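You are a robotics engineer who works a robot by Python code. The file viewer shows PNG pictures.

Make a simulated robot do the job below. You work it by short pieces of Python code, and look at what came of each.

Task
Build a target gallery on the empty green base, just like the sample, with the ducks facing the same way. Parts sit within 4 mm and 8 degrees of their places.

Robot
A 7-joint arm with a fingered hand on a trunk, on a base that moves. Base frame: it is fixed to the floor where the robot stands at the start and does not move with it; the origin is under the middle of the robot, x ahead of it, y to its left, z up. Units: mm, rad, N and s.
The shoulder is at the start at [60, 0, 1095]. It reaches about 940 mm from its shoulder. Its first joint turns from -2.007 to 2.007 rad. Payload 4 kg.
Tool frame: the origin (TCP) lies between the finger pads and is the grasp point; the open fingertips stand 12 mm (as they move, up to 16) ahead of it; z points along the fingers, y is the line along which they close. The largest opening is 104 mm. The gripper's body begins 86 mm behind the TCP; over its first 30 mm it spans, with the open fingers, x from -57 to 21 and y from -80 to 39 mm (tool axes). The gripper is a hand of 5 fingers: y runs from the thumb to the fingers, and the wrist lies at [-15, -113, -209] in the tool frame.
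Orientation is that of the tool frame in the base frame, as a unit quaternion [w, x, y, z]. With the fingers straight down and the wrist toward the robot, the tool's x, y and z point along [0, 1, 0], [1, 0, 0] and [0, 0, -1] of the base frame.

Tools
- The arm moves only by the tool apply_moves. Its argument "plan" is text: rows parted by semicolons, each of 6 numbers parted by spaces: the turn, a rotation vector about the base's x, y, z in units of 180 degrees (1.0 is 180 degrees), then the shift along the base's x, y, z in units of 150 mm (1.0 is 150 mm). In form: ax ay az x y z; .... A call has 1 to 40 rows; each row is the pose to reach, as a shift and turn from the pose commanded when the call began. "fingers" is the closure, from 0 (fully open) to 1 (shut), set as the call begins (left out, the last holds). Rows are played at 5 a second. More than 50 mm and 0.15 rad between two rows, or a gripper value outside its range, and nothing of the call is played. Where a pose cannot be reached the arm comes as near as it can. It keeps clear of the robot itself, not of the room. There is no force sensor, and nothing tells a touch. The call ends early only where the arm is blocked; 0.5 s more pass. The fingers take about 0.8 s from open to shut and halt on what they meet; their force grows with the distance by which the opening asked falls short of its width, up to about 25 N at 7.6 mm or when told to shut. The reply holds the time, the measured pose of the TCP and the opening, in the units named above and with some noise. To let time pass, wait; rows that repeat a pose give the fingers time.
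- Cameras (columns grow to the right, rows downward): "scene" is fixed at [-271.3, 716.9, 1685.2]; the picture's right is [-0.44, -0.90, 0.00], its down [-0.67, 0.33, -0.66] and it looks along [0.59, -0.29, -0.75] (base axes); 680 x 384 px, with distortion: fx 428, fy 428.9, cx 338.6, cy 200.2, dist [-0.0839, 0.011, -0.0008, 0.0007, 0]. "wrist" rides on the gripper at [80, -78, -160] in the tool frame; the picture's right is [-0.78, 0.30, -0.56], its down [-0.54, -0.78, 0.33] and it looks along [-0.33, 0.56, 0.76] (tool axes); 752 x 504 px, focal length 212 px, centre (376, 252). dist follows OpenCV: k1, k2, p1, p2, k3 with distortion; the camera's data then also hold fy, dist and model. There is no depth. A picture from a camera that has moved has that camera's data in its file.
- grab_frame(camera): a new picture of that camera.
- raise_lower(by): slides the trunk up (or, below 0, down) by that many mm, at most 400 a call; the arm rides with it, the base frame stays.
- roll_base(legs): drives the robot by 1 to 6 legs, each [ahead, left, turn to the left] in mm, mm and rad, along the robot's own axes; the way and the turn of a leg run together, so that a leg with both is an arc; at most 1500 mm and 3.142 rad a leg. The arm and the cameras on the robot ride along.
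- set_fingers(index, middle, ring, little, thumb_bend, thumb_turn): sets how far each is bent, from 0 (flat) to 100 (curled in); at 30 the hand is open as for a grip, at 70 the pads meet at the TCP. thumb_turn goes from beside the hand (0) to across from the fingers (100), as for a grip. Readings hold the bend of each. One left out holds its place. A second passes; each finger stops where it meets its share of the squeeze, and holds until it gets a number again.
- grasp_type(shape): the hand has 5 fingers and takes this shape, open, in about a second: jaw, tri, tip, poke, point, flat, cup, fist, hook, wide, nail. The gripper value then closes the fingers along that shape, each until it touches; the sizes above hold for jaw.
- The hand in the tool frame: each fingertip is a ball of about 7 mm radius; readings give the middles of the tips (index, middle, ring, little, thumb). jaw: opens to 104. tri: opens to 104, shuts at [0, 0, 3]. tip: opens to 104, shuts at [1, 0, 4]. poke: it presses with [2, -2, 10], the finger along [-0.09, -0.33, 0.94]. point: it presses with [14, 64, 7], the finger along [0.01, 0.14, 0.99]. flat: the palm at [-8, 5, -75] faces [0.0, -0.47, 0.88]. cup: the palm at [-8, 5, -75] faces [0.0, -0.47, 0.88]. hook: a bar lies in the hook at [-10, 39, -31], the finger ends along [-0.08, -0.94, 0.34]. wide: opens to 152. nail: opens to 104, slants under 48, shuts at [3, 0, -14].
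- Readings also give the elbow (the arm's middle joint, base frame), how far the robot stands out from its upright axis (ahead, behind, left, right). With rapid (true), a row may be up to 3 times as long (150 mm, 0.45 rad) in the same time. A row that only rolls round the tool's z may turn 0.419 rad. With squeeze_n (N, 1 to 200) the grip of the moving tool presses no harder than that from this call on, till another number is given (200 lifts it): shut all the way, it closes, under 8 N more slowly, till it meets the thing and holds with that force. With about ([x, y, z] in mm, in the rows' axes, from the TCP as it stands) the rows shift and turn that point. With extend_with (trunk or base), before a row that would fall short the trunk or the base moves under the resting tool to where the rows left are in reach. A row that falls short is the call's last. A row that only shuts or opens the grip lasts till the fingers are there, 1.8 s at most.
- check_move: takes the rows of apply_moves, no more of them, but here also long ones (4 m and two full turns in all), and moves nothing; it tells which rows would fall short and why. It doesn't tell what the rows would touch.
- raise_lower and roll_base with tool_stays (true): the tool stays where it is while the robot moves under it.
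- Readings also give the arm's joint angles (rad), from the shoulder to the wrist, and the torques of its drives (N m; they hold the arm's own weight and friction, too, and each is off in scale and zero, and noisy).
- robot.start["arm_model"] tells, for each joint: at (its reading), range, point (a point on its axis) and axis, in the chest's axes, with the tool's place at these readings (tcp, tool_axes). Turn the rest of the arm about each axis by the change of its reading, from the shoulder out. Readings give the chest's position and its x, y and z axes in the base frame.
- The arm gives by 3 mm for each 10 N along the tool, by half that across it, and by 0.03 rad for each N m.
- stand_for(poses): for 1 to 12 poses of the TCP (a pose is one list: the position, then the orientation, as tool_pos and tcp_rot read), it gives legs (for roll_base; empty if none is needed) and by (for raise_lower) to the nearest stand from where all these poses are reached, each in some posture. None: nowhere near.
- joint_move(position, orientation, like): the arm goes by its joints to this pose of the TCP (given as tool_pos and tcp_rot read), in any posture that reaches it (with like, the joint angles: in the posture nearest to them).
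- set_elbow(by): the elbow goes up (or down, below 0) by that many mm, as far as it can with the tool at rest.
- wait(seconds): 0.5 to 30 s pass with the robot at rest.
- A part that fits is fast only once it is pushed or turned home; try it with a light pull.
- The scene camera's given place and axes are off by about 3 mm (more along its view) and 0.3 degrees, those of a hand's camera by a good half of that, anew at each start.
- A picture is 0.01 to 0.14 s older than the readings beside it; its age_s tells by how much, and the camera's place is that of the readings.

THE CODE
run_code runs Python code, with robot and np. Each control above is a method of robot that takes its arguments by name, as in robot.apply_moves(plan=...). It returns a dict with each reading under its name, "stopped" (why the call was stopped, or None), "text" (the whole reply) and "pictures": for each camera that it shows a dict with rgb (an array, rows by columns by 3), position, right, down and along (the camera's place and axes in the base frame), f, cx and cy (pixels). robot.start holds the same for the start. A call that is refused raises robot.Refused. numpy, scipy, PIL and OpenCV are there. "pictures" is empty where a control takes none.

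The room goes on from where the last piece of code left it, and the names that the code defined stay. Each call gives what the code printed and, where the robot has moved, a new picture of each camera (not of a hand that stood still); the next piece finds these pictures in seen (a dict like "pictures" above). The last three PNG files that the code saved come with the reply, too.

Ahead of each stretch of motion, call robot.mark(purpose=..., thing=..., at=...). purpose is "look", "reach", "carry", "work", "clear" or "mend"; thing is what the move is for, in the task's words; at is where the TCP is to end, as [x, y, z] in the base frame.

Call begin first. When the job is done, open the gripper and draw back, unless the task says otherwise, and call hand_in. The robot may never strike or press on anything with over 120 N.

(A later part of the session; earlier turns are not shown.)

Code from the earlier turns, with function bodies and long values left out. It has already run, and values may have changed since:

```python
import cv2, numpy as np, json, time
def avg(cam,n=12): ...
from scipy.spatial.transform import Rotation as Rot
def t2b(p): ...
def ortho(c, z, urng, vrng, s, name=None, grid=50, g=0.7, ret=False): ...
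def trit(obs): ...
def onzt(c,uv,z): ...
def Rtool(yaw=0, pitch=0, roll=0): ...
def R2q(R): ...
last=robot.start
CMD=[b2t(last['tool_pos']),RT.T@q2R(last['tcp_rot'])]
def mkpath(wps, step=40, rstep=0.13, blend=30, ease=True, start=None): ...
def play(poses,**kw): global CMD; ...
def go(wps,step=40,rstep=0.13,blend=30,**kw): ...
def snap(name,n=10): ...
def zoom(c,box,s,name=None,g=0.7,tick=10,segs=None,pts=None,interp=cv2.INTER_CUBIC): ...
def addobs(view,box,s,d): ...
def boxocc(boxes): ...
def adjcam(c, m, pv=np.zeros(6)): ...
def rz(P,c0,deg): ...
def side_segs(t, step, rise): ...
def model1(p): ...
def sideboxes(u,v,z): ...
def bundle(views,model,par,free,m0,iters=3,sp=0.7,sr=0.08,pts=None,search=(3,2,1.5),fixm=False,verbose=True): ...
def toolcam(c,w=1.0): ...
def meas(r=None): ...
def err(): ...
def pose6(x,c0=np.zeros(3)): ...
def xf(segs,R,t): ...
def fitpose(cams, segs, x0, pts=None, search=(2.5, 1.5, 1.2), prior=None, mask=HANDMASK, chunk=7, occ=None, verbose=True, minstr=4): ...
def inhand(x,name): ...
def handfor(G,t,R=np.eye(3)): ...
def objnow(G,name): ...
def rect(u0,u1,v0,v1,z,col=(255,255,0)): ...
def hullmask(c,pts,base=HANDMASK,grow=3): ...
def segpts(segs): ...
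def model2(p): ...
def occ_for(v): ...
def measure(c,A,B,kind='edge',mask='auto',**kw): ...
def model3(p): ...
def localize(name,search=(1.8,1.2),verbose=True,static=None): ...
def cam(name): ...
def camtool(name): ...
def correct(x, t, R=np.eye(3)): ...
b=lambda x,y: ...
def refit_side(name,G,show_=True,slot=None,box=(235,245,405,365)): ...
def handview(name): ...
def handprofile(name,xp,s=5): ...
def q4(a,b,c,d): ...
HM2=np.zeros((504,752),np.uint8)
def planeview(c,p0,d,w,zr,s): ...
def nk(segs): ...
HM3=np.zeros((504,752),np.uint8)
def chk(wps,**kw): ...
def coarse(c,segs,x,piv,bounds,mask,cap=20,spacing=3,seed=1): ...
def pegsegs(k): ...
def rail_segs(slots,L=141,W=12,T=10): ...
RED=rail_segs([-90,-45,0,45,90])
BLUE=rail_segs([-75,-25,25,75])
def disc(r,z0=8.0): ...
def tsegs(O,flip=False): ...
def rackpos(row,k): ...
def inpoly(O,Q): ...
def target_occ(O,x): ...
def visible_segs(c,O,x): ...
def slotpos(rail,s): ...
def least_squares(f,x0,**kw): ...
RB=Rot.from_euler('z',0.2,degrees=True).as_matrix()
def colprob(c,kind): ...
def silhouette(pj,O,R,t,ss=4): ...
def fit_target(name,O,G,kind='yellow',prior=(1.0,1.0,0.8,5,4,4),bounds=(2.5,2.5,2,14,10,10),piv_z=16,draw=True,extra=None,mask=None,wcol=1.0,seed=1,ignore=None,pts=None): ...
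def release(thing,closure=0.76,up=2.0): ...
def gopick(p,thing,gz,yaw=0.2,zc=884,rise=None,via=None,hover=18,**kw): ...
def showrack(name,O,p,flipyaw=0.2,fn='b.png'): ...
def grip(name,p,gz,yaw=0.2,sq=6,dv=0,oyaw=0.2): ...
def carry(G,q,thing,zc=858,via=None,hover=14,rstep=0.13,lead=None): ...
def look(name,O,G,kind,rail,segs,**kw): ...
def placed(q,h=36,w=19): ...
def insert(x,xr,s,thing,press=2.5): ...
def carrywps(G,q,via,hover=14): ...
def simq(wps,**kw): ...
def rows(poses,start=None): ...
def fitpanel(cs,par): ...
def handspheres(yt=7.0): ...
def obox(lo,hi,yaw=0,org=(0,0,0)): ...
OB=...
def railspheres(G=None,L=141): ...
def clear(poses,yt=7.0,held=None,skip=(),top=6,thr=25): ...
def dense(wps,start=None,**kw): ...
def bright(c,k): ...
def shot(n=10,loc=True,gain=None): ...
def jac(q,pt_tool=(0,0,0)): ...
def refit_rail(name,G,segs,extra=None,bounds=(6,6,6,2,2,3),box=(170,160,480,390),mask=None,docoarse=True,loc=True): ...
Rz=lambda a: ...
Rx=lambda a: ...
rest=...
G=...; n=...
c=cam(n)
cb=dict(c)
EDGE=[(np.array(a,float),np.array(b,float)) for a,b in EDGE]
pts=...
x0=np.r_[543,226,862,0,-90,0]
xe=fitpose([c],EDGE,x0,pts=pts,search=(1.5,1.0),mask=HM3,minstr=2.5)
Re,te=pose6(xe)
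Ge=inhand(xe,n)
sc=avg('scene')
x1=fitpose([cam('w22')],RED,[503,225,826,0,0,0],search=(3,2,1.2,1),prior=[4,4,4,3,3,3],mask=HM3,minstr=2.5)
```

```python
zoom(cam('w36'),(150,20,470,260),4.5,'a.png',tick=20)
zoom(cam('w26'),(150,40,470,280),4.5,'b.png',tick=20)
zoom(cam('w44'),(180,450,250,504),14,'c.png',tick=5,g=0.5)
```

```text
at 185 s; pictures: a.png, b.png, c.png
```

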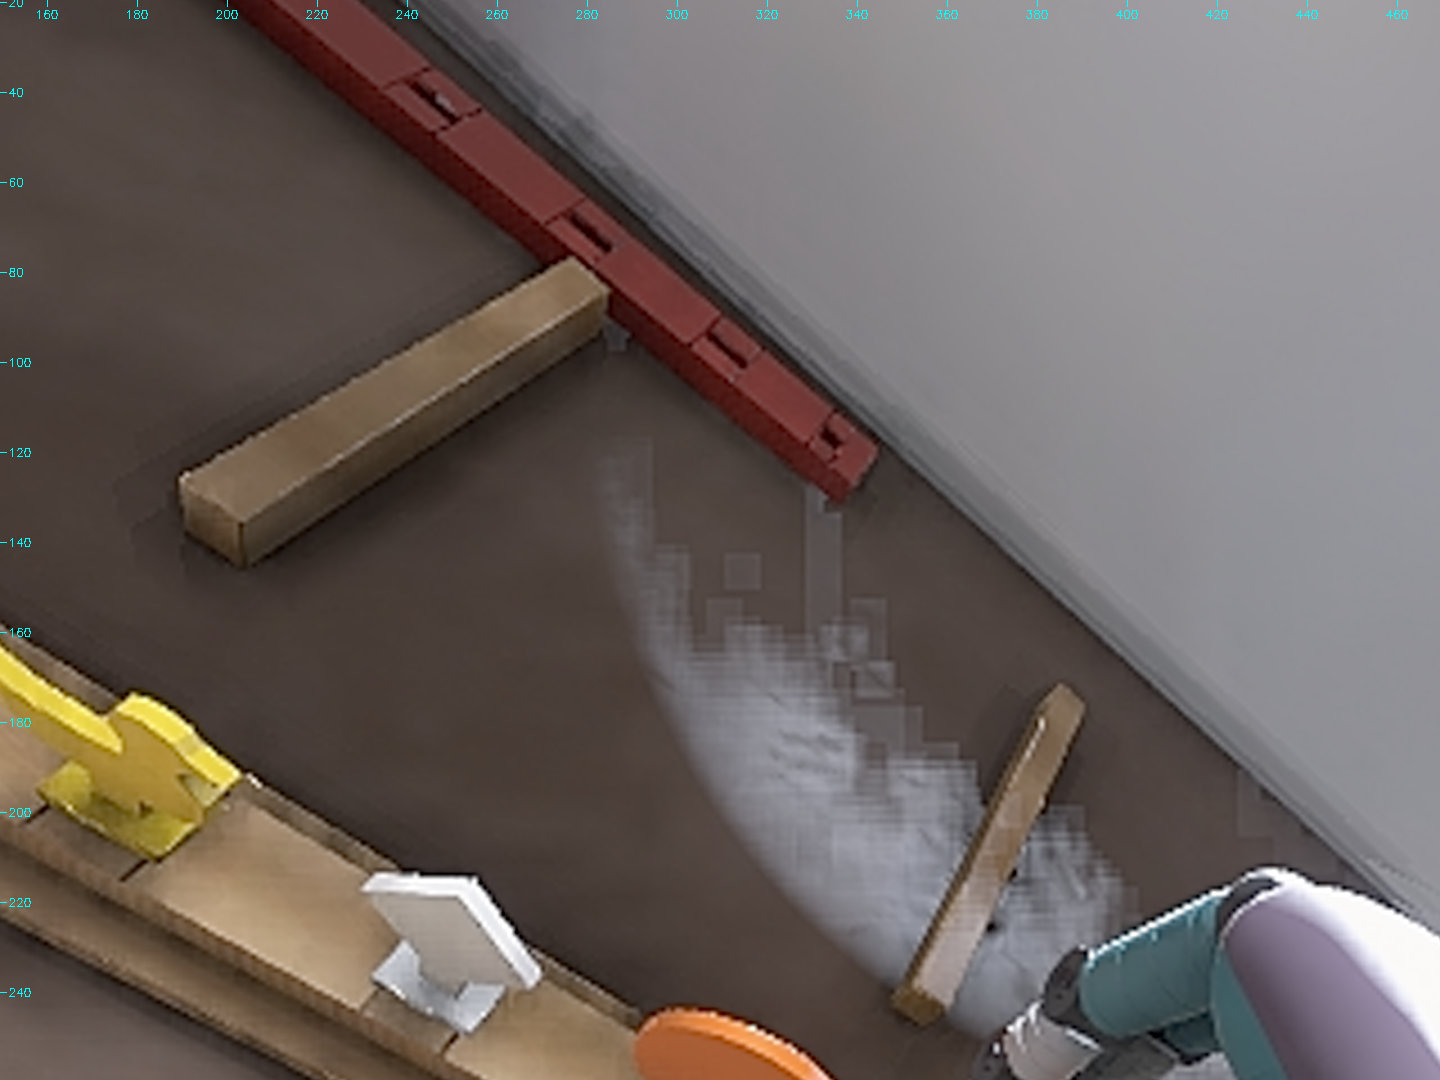

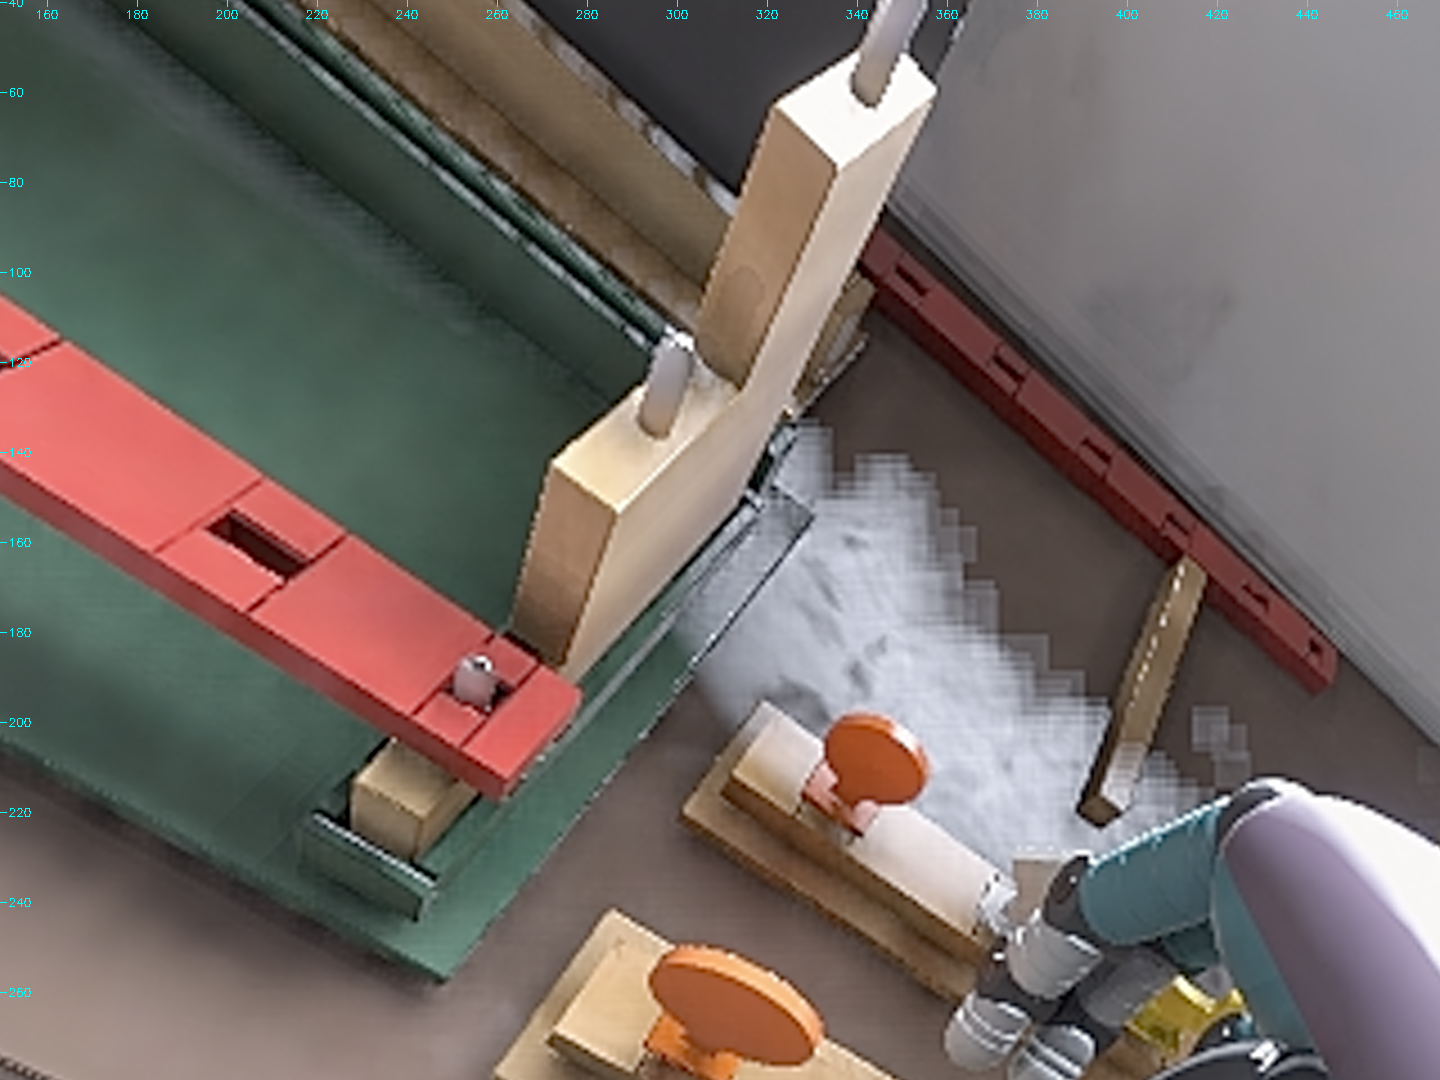

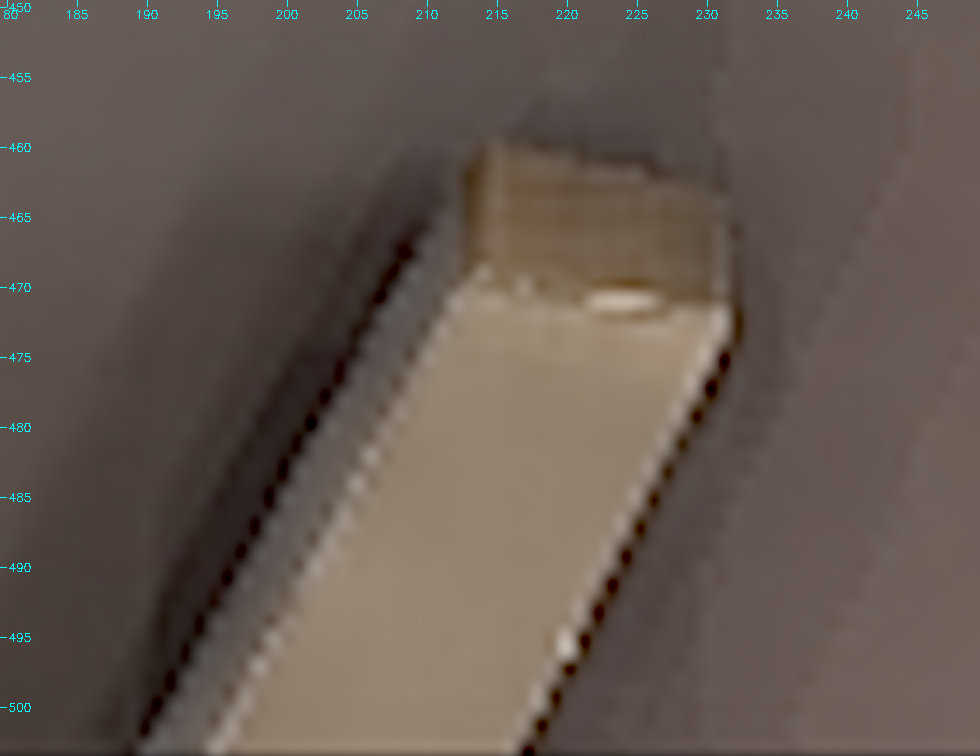

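```python
c36,c26,c44=cam('w36'),cam('w26'),cam('w44')
print('bar1 FL top',trit([(c36,(189.5,126.5)),(c26,(394.5,215.5))]))
print('bar1 FR top',trit([(c36,(203.5,135.5)),(c26,(398.8,219.7))]))
print('bar1 BL top',trit([(c36,(277.5,76.5)),(c26,(413,163.5))]))
print('bar1 BR top',trit([(c36,(285,84)),(c26,(417.8,167))]))
print('bar1 FR bot',trit([(c36,(204,145.5)),(c26,(394.5,223.5))]))
print('bar2 FL top',trit([(c36,(352,238.7)),(c44,(231.5,471.3))]))
print('bar2 FR top',trit([(c36,(359.5,243.5)),(c44,(212.5,470))]))
for uv in [(385.5,171.5),(390.5,176.5)]: print(onzt(c36,np.array(uv),770))
xr2=fitpose([c36,c26],RED,[776,11.5,768,0,0,2.9],search=(2,1.2,1),prior=[3,3,2,0.2,0.3,1],occ=boxocc([([620,-52,758],[762,-38,771]),([568,92,760],[613,103,905]),([672,97,758],[734,386,792]),([696,108,760],[706,370,954])]),minstr=2.5)
```

```text
bar1 FL top (array([618.64, -40.38, 773.16]), [0.15, 0.09])
bar1 FR top (array([620.8 , -50.55, 770.45]), [0.21, 0.13])
bar1 BL top (array([759.48, -39.87, 771.13]), [1.18, 0.79])
bar1 BR top (array([758.85, -50.8 , 771.78]), [0.24, 0.16])
bar1 FR bot (array([619.58, -51.34, 759.69]), [0.22, 0.14])
bar2 FL top (array([ 620.19, -219.8 ,  770.27]), [0.31, 0.73])
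bar2 FR top (array([ 621.39, -230.93,  769.38]), [0.22, 0.52])
[ 762.48 -220.21  770.  ]
[ 761.27 -231.    770.  ]
fit [781.6   16.09 764.58  -0.01  -0.64   3.01] sd [0.65 0.54 0.44 0.18 0.23 0.28] n [88, 58] rms 0.89
at 185 s; pictures: none, as the robot has not moved
```

```python
robot.mark(purpose='mend',thing='blue rail that slipped onto its edge',at=t2b(np.array([558.5,225.7,859.5])).tolist())
Rg=Rtool(-0.6)
go([(CMD[0]+[0,-2,7],None,7),([559.5,225.5,887],Rg,14)],blend=3,rstep=0.1)
r=play([(CMD[0],CMD[1])],fingers=0.72); print(r['fingertips'])
n=shot(); c=cam(n)
xe=fitpose([c],EDGE,xe,search=(1.8,1.0),prior=[2,2,1,1,2,1],mask=HM2,minstr=2.5,occ=boxocc([([568,92,760],[613,103,905]),([568,347,760],[613,359,905])]))
print(camtool(n)[0]); zoom(c,(170,160,480,390),4,'a.png',segs=nk(xf(EDGE,*pose6(xe))),g=0.6)
```

```text
t 187.3 stop None | tcp(t) [557.34 225.43 885.9 ] ypr [-0.54 -0.05  0.32] w 0.0 | q [0.49, 0.675, 0.864, 2.175, 1.175, -0.604, -1.22] elbow [ 323.   30. 1370.]
   err [-2.16 -0.07 -1.1 ] [-0.32  0.05  0.06] rows 4 torq [0.9, -12.94, 2.34, -3.49, -0.56, -0.35, 0.04]
t 188.6 stop None | tcp(t) [557.26 225.14 885.5 ] ypr [-0.63 -0.05  0.32] w 28.4 | q [0.49, 0.675, 0.864, 2.175, 1.173, -0.604, -1.218] elbow [ 323.   27. 1370.]
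   err [-2.24 -0.36 -1.5 ] [-0.32  0.05 -0.03] rows 1 torq [0.56, -13.55, 2.61, -3.59, -0.5, -0.31, 0.0]
[[9.6, 21.0, 3.9], [-8.6, 22.0, 4.3], [-25.5, -7.0, -55.9], [-35.8, -8.3, -62.1], [0.6, -22.0, 3.2]]
loc w64 [ 0.47  0.02 -0.02] [-0.   -0.03  0.01] 97
fit [551.74 225.12 853.73  -0.02 -90.23  -0.76] sd [0.23 0.42 0.59 0.44 0.25 0.2 ] n [85] rms 0.37
[558.22 225.31 885.53]
at 189 s; pictures: scene, wrist, a.png
```

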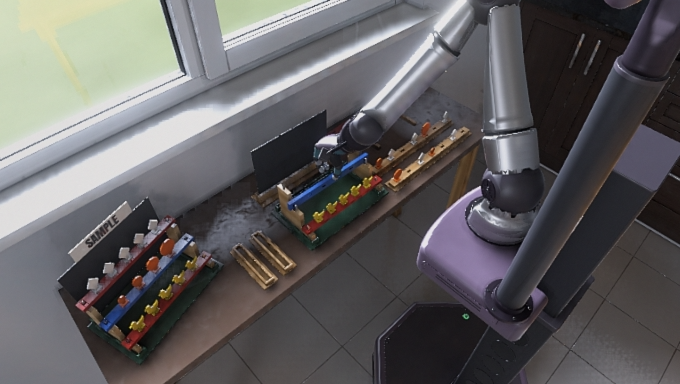

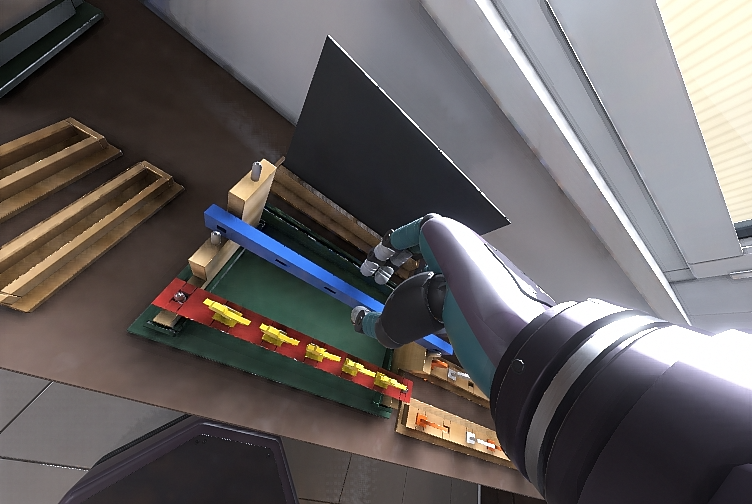

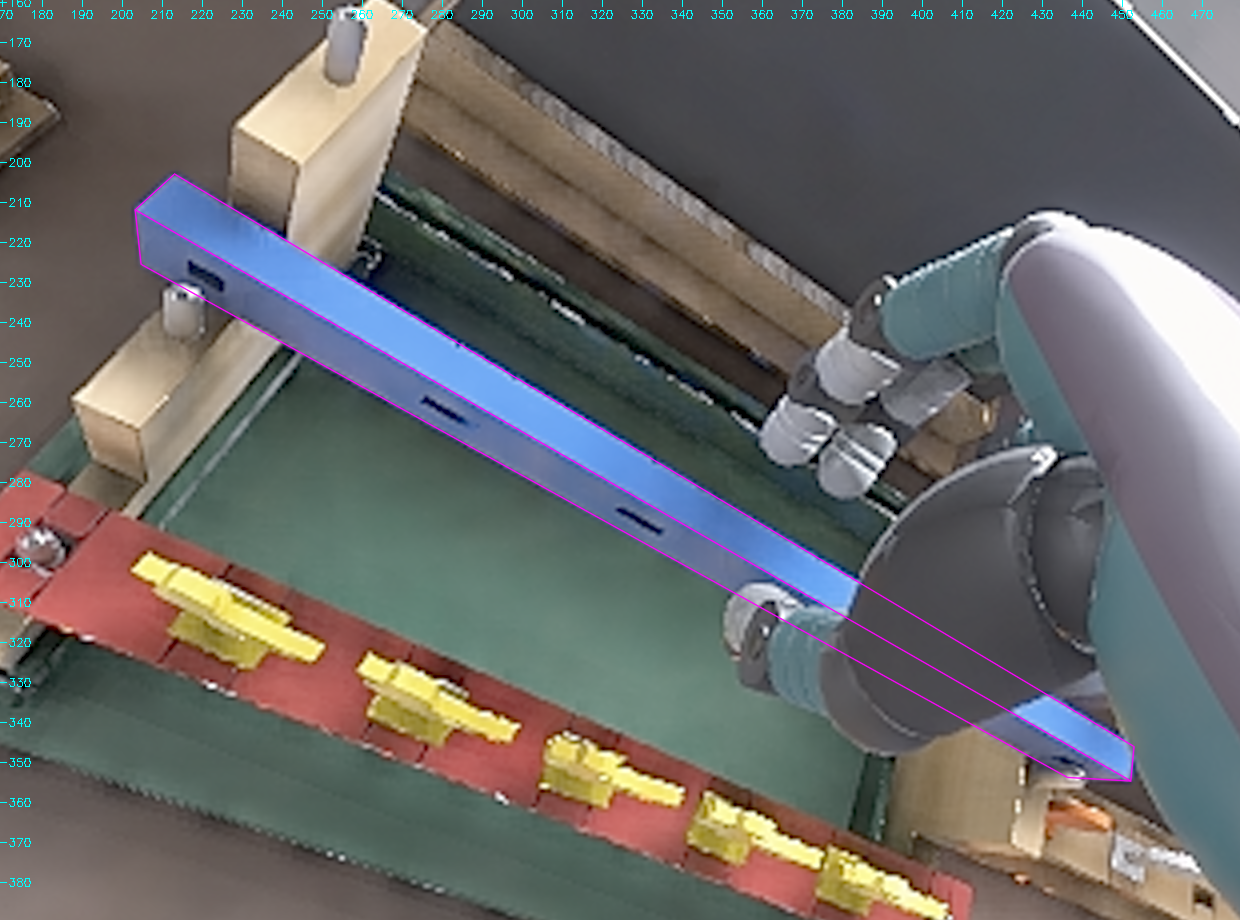

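```python
go([(np.array([559.7,225.3,858.0]),None,8)])
r=play([(CMD[0],CMD[1])],fingers=1.0,squeeze_n=10); print(r['fingertips'],r['bend'])
n=shot(); c=cam(n)
xe=fitpose([c],EDGE,xe,search=(2.5,1.5,1.0),prior=[2,2,1,1,4,1],mask=HM3,minstr=2.5,occ=boxocc([([568,92,760],[613,103,905]),([568,347,760],[613,359,905])]))
Ge=inhand(xe,n); print(Ge[1],'tips on rail',[(Ge[0].T@(np.array(p)-Ge[1])).round(1).tolist() for p in np.array(last['fingertips'])[[0,1,4]]])
zoom(c,(150,140,480,390),4,'a.png',segs=nk(xf(EDGE,*pose6(xe))),g=0.6)
```

```text
t 190.1 stop None | tcp(t) [557.65 224.71 857.8 ] ypr [-0.54 -0.05  0.32] w 28.4 | q [0.483, 0.784, 0.848, 2.171, 1.04, -0.67, -1.141] elbow [ 349.   16. 1342.]
   err [-2.05 -0.59 -0.2 ] [-0.32  0.05  0.06] rows 5 torq [0.12, -13.89, 2.73, -3.17, -0.6, -0.47, 0.04]
t 191.5 stop None | tcp(t) [557.49 224.87 857.9 ] ypr [-0.63 -0.05  0.32] w 3.4 | q [0.483, 0.784, 0.85, 2.171, 1.04, -0.668, -1.14] elbow [ 349.   16. 1342.]
   err [-2.21 -0.43 -0.1 ] [-0.32  0.05 -0.03] rows 1 torq [0.64, -13.78, 2.73, -2.94, -0.61, -0.53, 0.01]
[[9.1, 7.5, 4.1], [-9.4, 8.0, 4.2], [-25.4, -7.1, -59.1], [-35.8, -7.7, -65.4], [0.0, -13.6, 2.8]] [69.0, 70.0, 97.0, 98.0, 67.0, 100.0]
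loc w65 [ 0.56 -0.06 -0.25] [ 0.01 -0.04  0.03] 80
fit [551.64 225.22 853.87  -0.92 -91.74  -1.1 ] sd [0.44 0.64 0.91 0.74 0.47 0.3 ] n [22] rms 0.76
[ 0.17 -6.74  3.67] tips on rail [[-0.9, 9.1, -14.1], [-0.9, -9.4, -14.8], [1.1, -0.2, 6.8]]
at 192 s; pictures: scene, wrist, a.png
```

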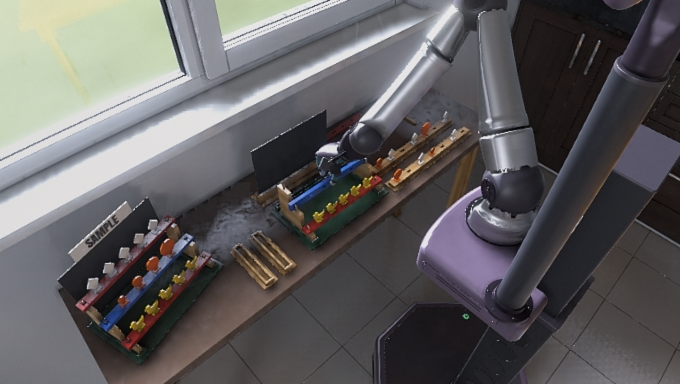

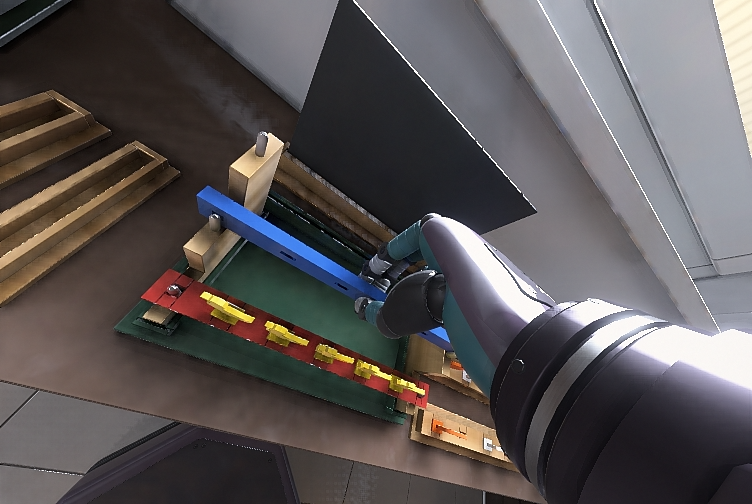

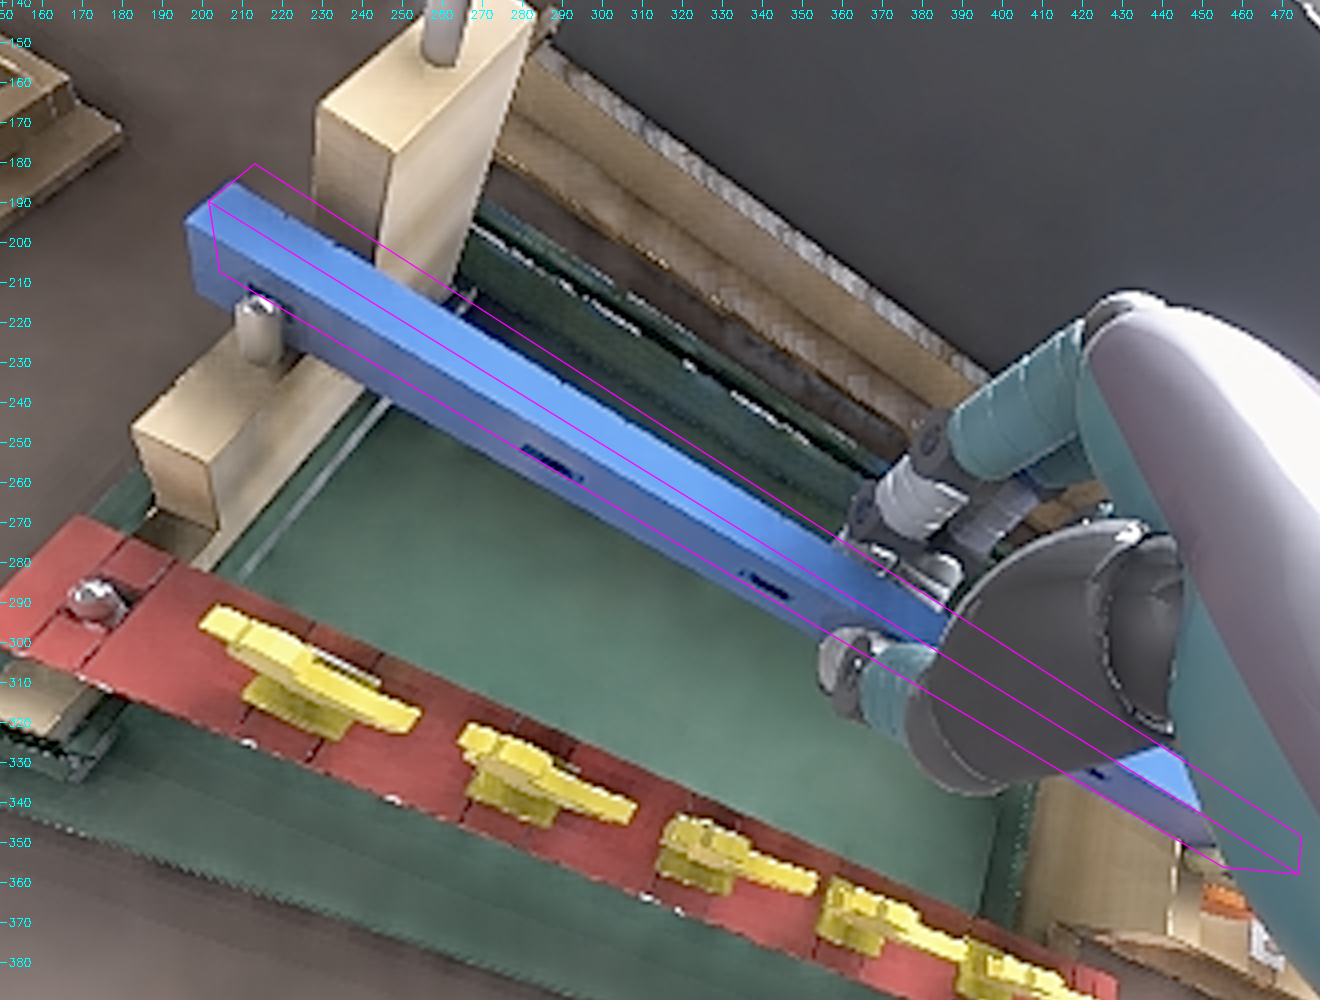

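```python
xe2=coarse(c,EDGE,np.r_[549.5,225.2,853,0,-90.5,0.0],camtool(n)[0],(4,3,3,2,3,2),HM3,cap=12)
xe=fitpose([c],EDGE,xe2,search=(1.5,1.0),prior=[2,2,1,1,4,1],mask=HM3,minstr=2.5); Ge=inhand(xe,n)
print(Ge[1],pose6(xe)[0].round(3))
zoom(c,(150,140,480,390),4,'a.png',segs=nk(xf(EDGE,*pose6(xe))),g=0.6)
OB.update({'bar1':obox([619,-52,758],[762,-39,771]),'bar2':obox([619,-232,758],[762,-219,771]),'red2':obox([-12,-141,758],[12,141,769],2.9,(777,12,0))})
Ry=lambda a: Rot.from_euler('y',a,degrees=True).as_matrix()
REDGE=RB@Ry(-90)
wps=[(CMD[0]+[2,0,10],None,6),(CMD[0]+[2,0,30],None,12),(CMD[0]+[0,0,85],None,28),handfor(Ge,[590,0,935],REDGE),handfor(Ge,[680,-130,880],REDGE),handfor(Ge,[700,-135,825],REDGE),handfor(Ge,[700,-135,789],REDGE)+(14,)]
clear(dense(wps,blend=25)[12:],10,railspheres(Ge),top=8,thr=30); print(chk(wps,blend=25))
```

```text
fit [550.3  224.87 852.17   1.65 -90.    -0.73] sd [0.33 0.35 0.75 0.52 0.22 0.2 ] n [92] rms 0.39
[-0.18 -8.08  5.37] [[ 0.   -0.01 -1.  ]
 [-0.03  1.   -0.01]
 [ 1.    0.03 -0.  ]]
    bar1 (5.0, 'held', [708, -135, 794])
    bar2 (5.0, 'held', [708, -135, 794])
    pegR (14.7, 'held', [607, -12, 935])
    sideR (21.1, 'held', [629, -45, 921])
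True
at 192 s; pictures: scene, wrist, a.png
```

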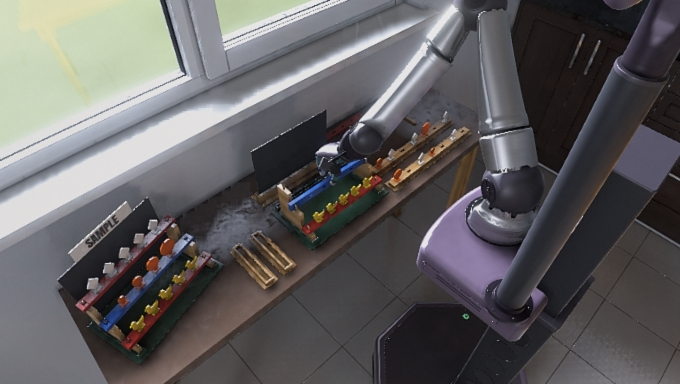

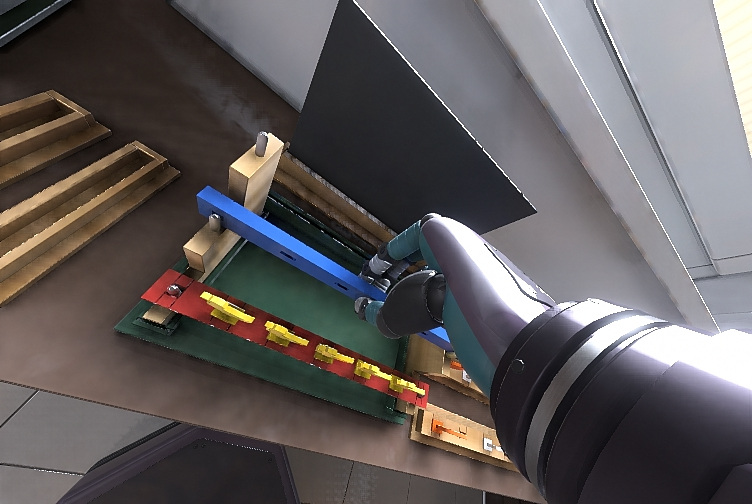

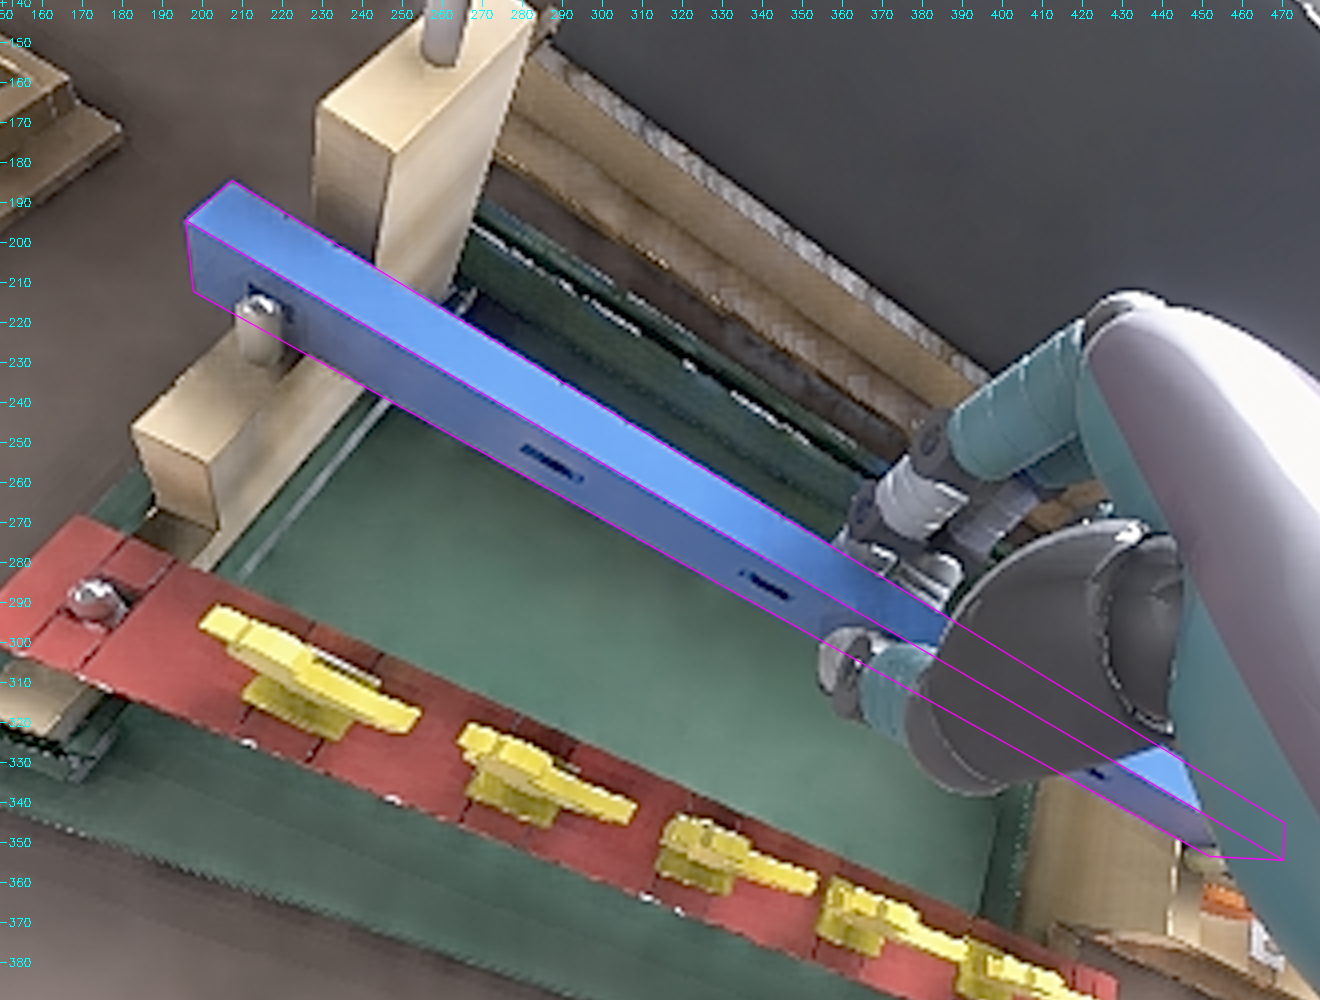

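```python
xe[3:]=np.degrees(Rot.from_matrix(Rz(0.1)@Ry(-90)).as_rotvec()); Ge=inhand(xe,n)
wps=[(CMD[0]+[2,0,10],None,6),(CMD[0]+[2,0,30],None,12),(CMD[0]+[0,0,90],None,28),handfor(Ge,[590,-10,942],REDGE),handfor(Ge,[680,-130,880],REDGE),handfor(Ge,[700,-135,825],REDGE),handfor(Ge,[700,-135,791],REDGE)+(14,)]
robot.mark(purpose='mend',thing='blue rail, to be laid flat on the two bars',at=t2b(wps[-1][0]-[0,0,8]).tolist())
r=go(wps,blend=25); print(r['fingertips'],r['bend'])
n=shot(gain=1.4); c=cam(n); x0=objnow(Ge,n)
xe=fitpose([c],EDGE,coarse(c,EDGE,x0,camtool(n)[0],(4,3,3,3,4,3),HM3,cap=12),search=(1.5,1.0),prior=[2,2,1,2,4,2],mask=HM3,minstr=2.5); Ge=inhand(xe,n)
Re,te=pose6(xe); print('bottom corners',np.round([Re@np.array(p_)+te for p_ in [(-12,90,0),(-12,90,-10),(-12,-90,0),(-12,-90,-10)]],1))
BARS=rect(620,760,-51,-39.5,770.7,(0,255,0))+rect(620,760,-231,-219.8,770.7,(0,255,0))
zoom(c,(150,100,500,420),4,'a.png',segs=nk(xf(EDGE,Re,te))+BARS,g=0.6)
```

```text
t 196.9 stop None | tcp(t) [ 705.86 -134.14  797.3 ] ypr [-0.63 -0.05  0.32] w 2.1 | q [1.084, 1.309, 0.934, 1.356, 1.883, -0.398, -2.953] elbow [ 292. -168. 1182.]
   err [-2.22  0.72  0.93] [-0.02  0.04 -0.11] rows 20 torq [0.6, -22.67, 6.72, -3.68, 0.0, 0.97, -0.03]
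[[8.5, 5.9, 5.1], [-7.6, 7.0, 4.2], [-24.5, -5.2, -66.0], [-37.0, -4.9, -71.1], [0.0, -13.6, 2.8]] [69.0, 70.0, 100.0, 100.0, 67.0, 100.0]
loc w66 [-0.29 -0.    0.08] [0.   0.02 0.  ] 39
fit [ 697.17 -133.82  792.37    0.23  -87.77    2.28] sd [0.32 0.4  0.75 0.56 0.23 0.22] n [92] rms 0.41
bottom corners [[ 694.1  -44.2  778.4]
 [ 704.1  -43.9  778. ]
 [ 699.3 -224.   782.4]
 [ 709.3 -223.8  782. ]]
at 197 s; pictures: scene, wrist, a.png
```

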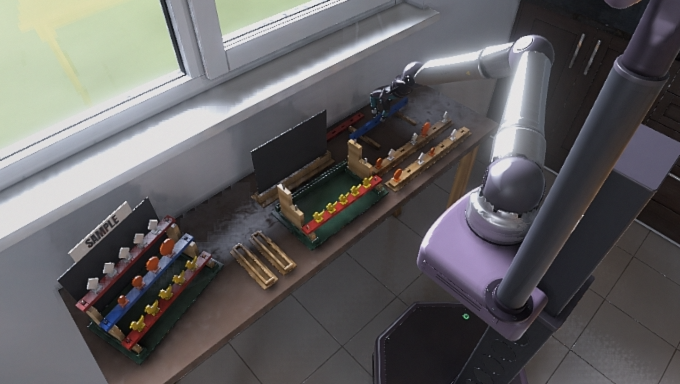

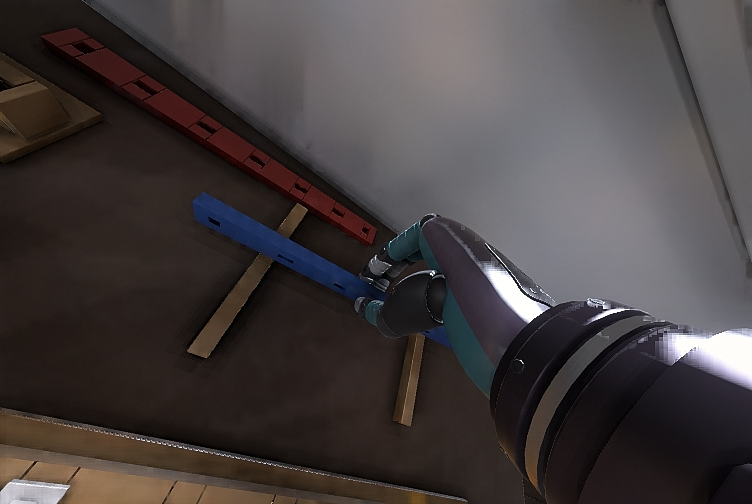

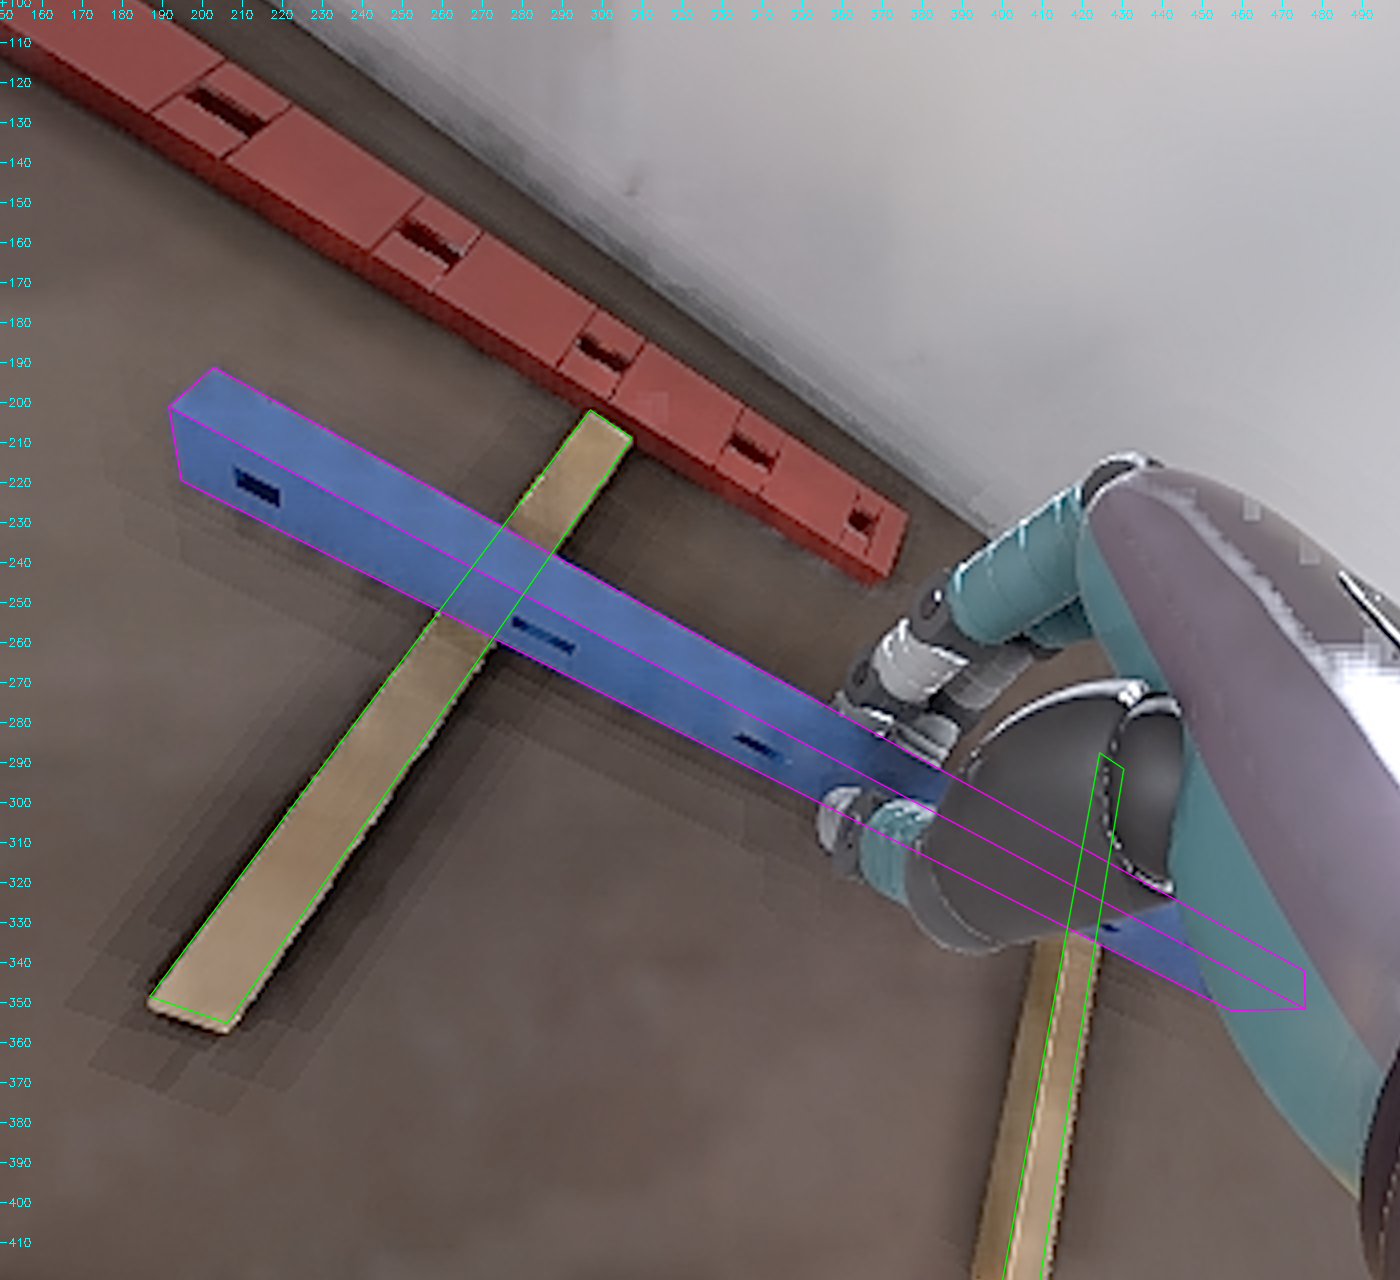

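```python
r=go([(CMD[0]+[0,0,-10.5],None,4)]); 
r=play([(CMD[0],CMD[1])],fingers=0.58); print(r['fingertips'])
P0=CMD[0].copy()
wps=[(P0+[-8,0,12],Rtool(1.5),8),(P0+[-36,0,12],None,7)]
if chk(wps,blend=2):
    r=go(wps,blend=2); print(r['fingertips'])
n=shot(gain=1.4); c=cam(n)
zoom(c,(150,100,500,420),4,'a.png',segs=BARS,g=0.6)
```

```text
t 198.0 stop None | tcp(t) [ 705.71 -135.66  788.3 ] ypr [-0.63 -0.11  0.23] w 2.1 | q [1.079, 1.325, 0.925, 1.346, 1.874, -0.387, -2.951] elbow [ 293. -166. 1176.]
   err [-2.37 -0.8   2.43] [ 0.08  0.11 -0.11] rows 4 torq [0.06, -20.62, 5.09, -3.11, -0.23, 0.88, -0.02]
t 199.7 stop None | tcp(t) [ 705.73 -134.21  785.8 ] ypr [-0.63 -0.05  0.32] w 43.2 | q [1.077, 1.328, 0.923, 1.344, 1.873, -0.386, -2.95] elbow [ 292. -168. 1178.]
   err [-2.35  0.65 -0.07] [-0.02  0.04 -0.11] rows 1 torq [0.51, -21.94, 5.77, -2.93, -0.1, 0.86, 0.01]
[[8.3, 28.8, 3.9], [-8.1, 29.1, 4.3], [-24.9, -7.3, -55.9], [-35.9, -8.3, -62.0], [0.3, -30.0, 2.8]]
t 201.7 stop None | tcp(t) [ 668.87 -134.15  797.1 ] ypr [ 1.34 -0.03  0.16] w 43.6 | q [1.199, 1.316, 0.993, 1.477, 1.778, -0.405, -2.937] elbow [ 252. -184. 1181.]
   err [-3.21  0.71 -0.77] [-0.16  0.02 -0.16] rows 7 torq [0.56, -21.12, 5.91, -2.12, -0.2, 0.93, 0.04]
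[[8.3, 28.8, 3.9], [-8.7, 29.4, 3.8], [-25.1, -6.9, -55.2], [-35.9, -8.3, -62.0], [0.3, -30.0, 2.8]]
loc w67 [ 0.27 -0.29  0.23] [-0.02 -0.    0.04] 78
at 202 s; pictures: scene, wrist, a.png
```

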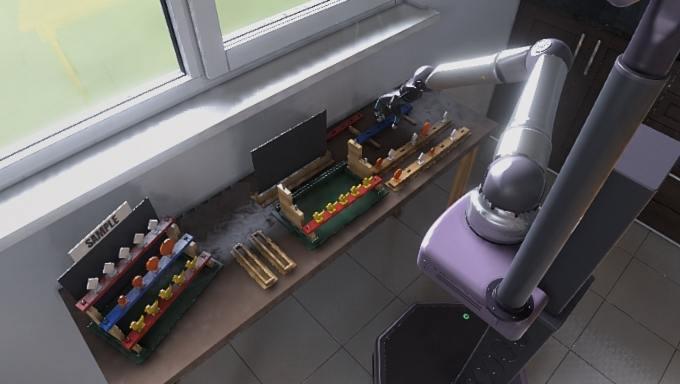

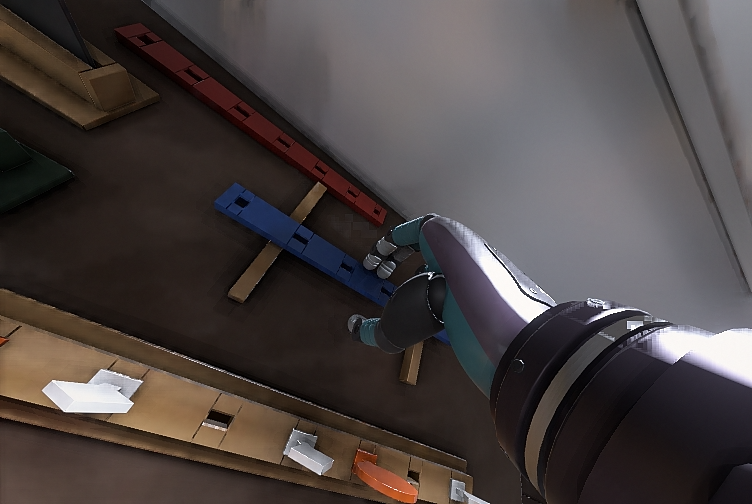

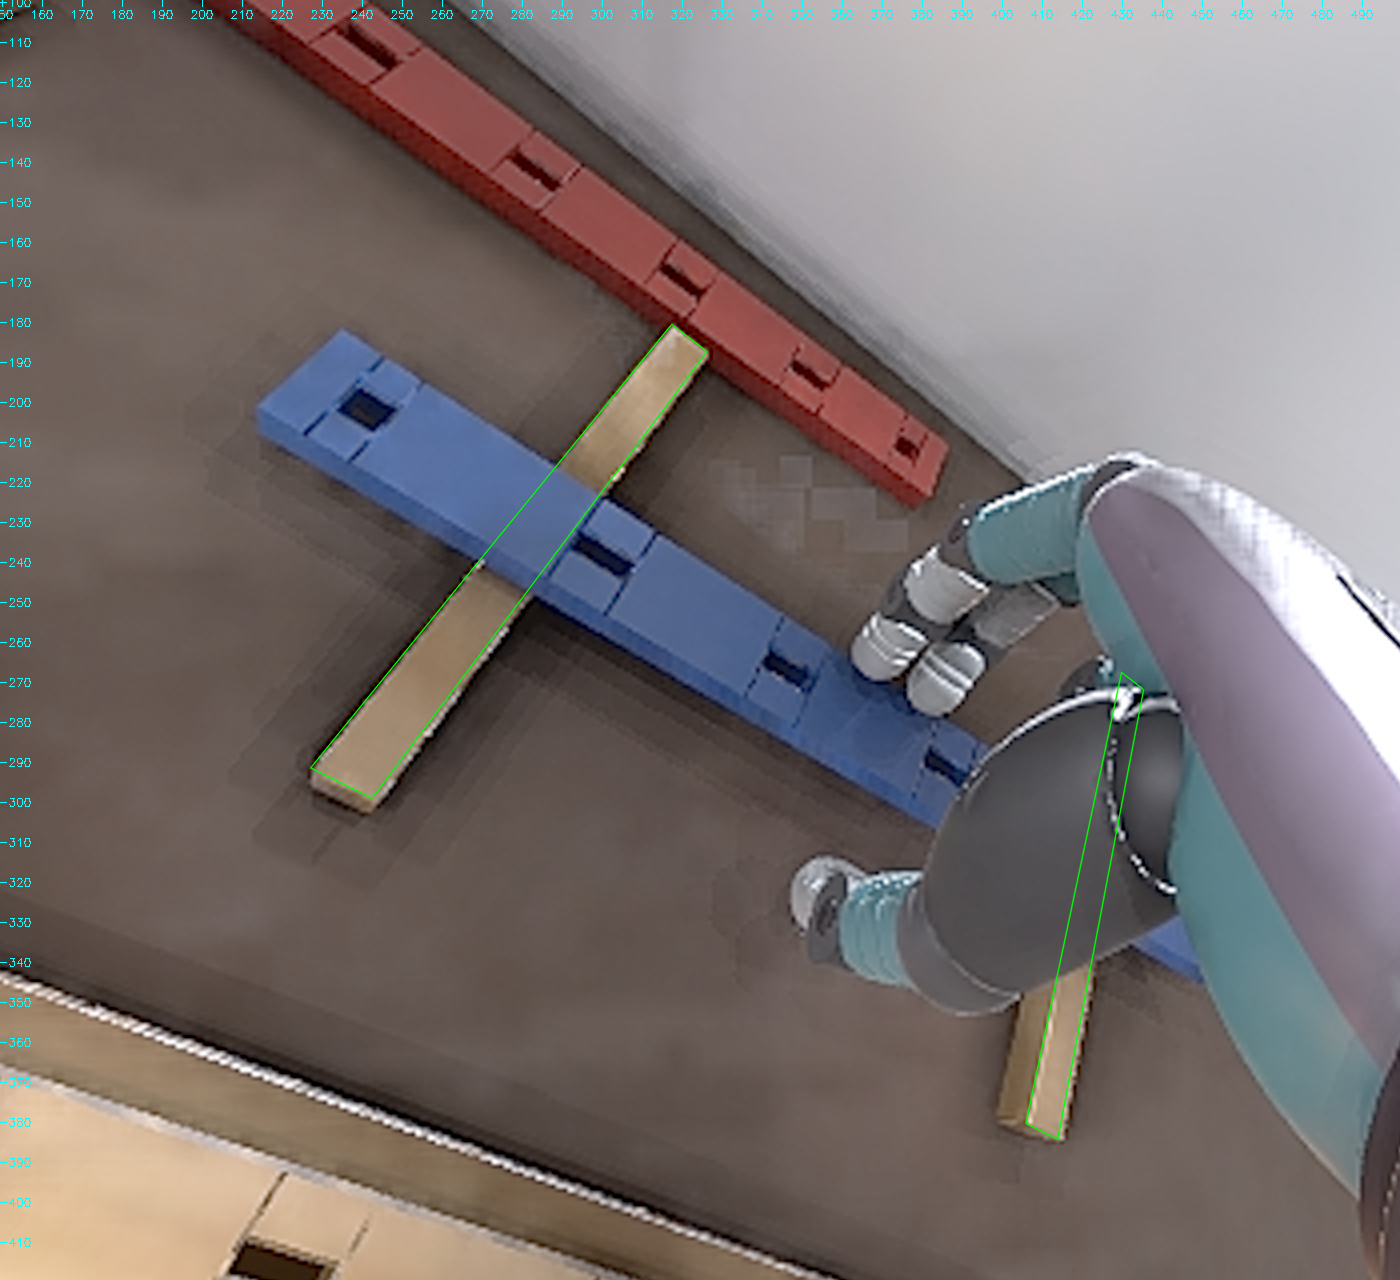

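```python
xb=coarse(c,BLUE,np.r_[685,-134,780.7,0,0,1.5],np.array([685,-134,780.]),(6,4,1,0.5,0.5,3),HM2,cap=12)
xb=fitpose([c],BLUE,xb,search=(1.5,1),prior=[3,3,2,0.3,0.5,1],mask=HM2,minstr=2.5)
xr2=fitpose([c,cam('w66')],RED,[776,11.5,768.5,0,0,2.9],search=(2.5,1.2,1),prior=[3,3,2,0.2,0.3,1],mask=HM2,minstr=2.5)
zoom(c,(100,0,500,380),3.5,'a.png',segs=nk(xf(BLUE,*pose6(xb)))+nk(xf(RED,*pose6(xr2))),g=0.6)
print(camtool(n)[0],CMD[0])
```

```text
fit [ 684.63 -134.46  782.88   -0.5    -0.38    1.23] sd [0.21 0.1  0.41 0.23 0.32 0.12] n [99] rms 0.54
fit [776.43  11.15 768.17   0.09  -0.35   3.03] sd [0.13 0.07 0.15 0.06 0.14 0.06] n [172, 197] rms 0.81
[ 669.24 -134.35  797.57] [ 672.08 -134.86  797.87]
at 202 s; pictures: a.png
```

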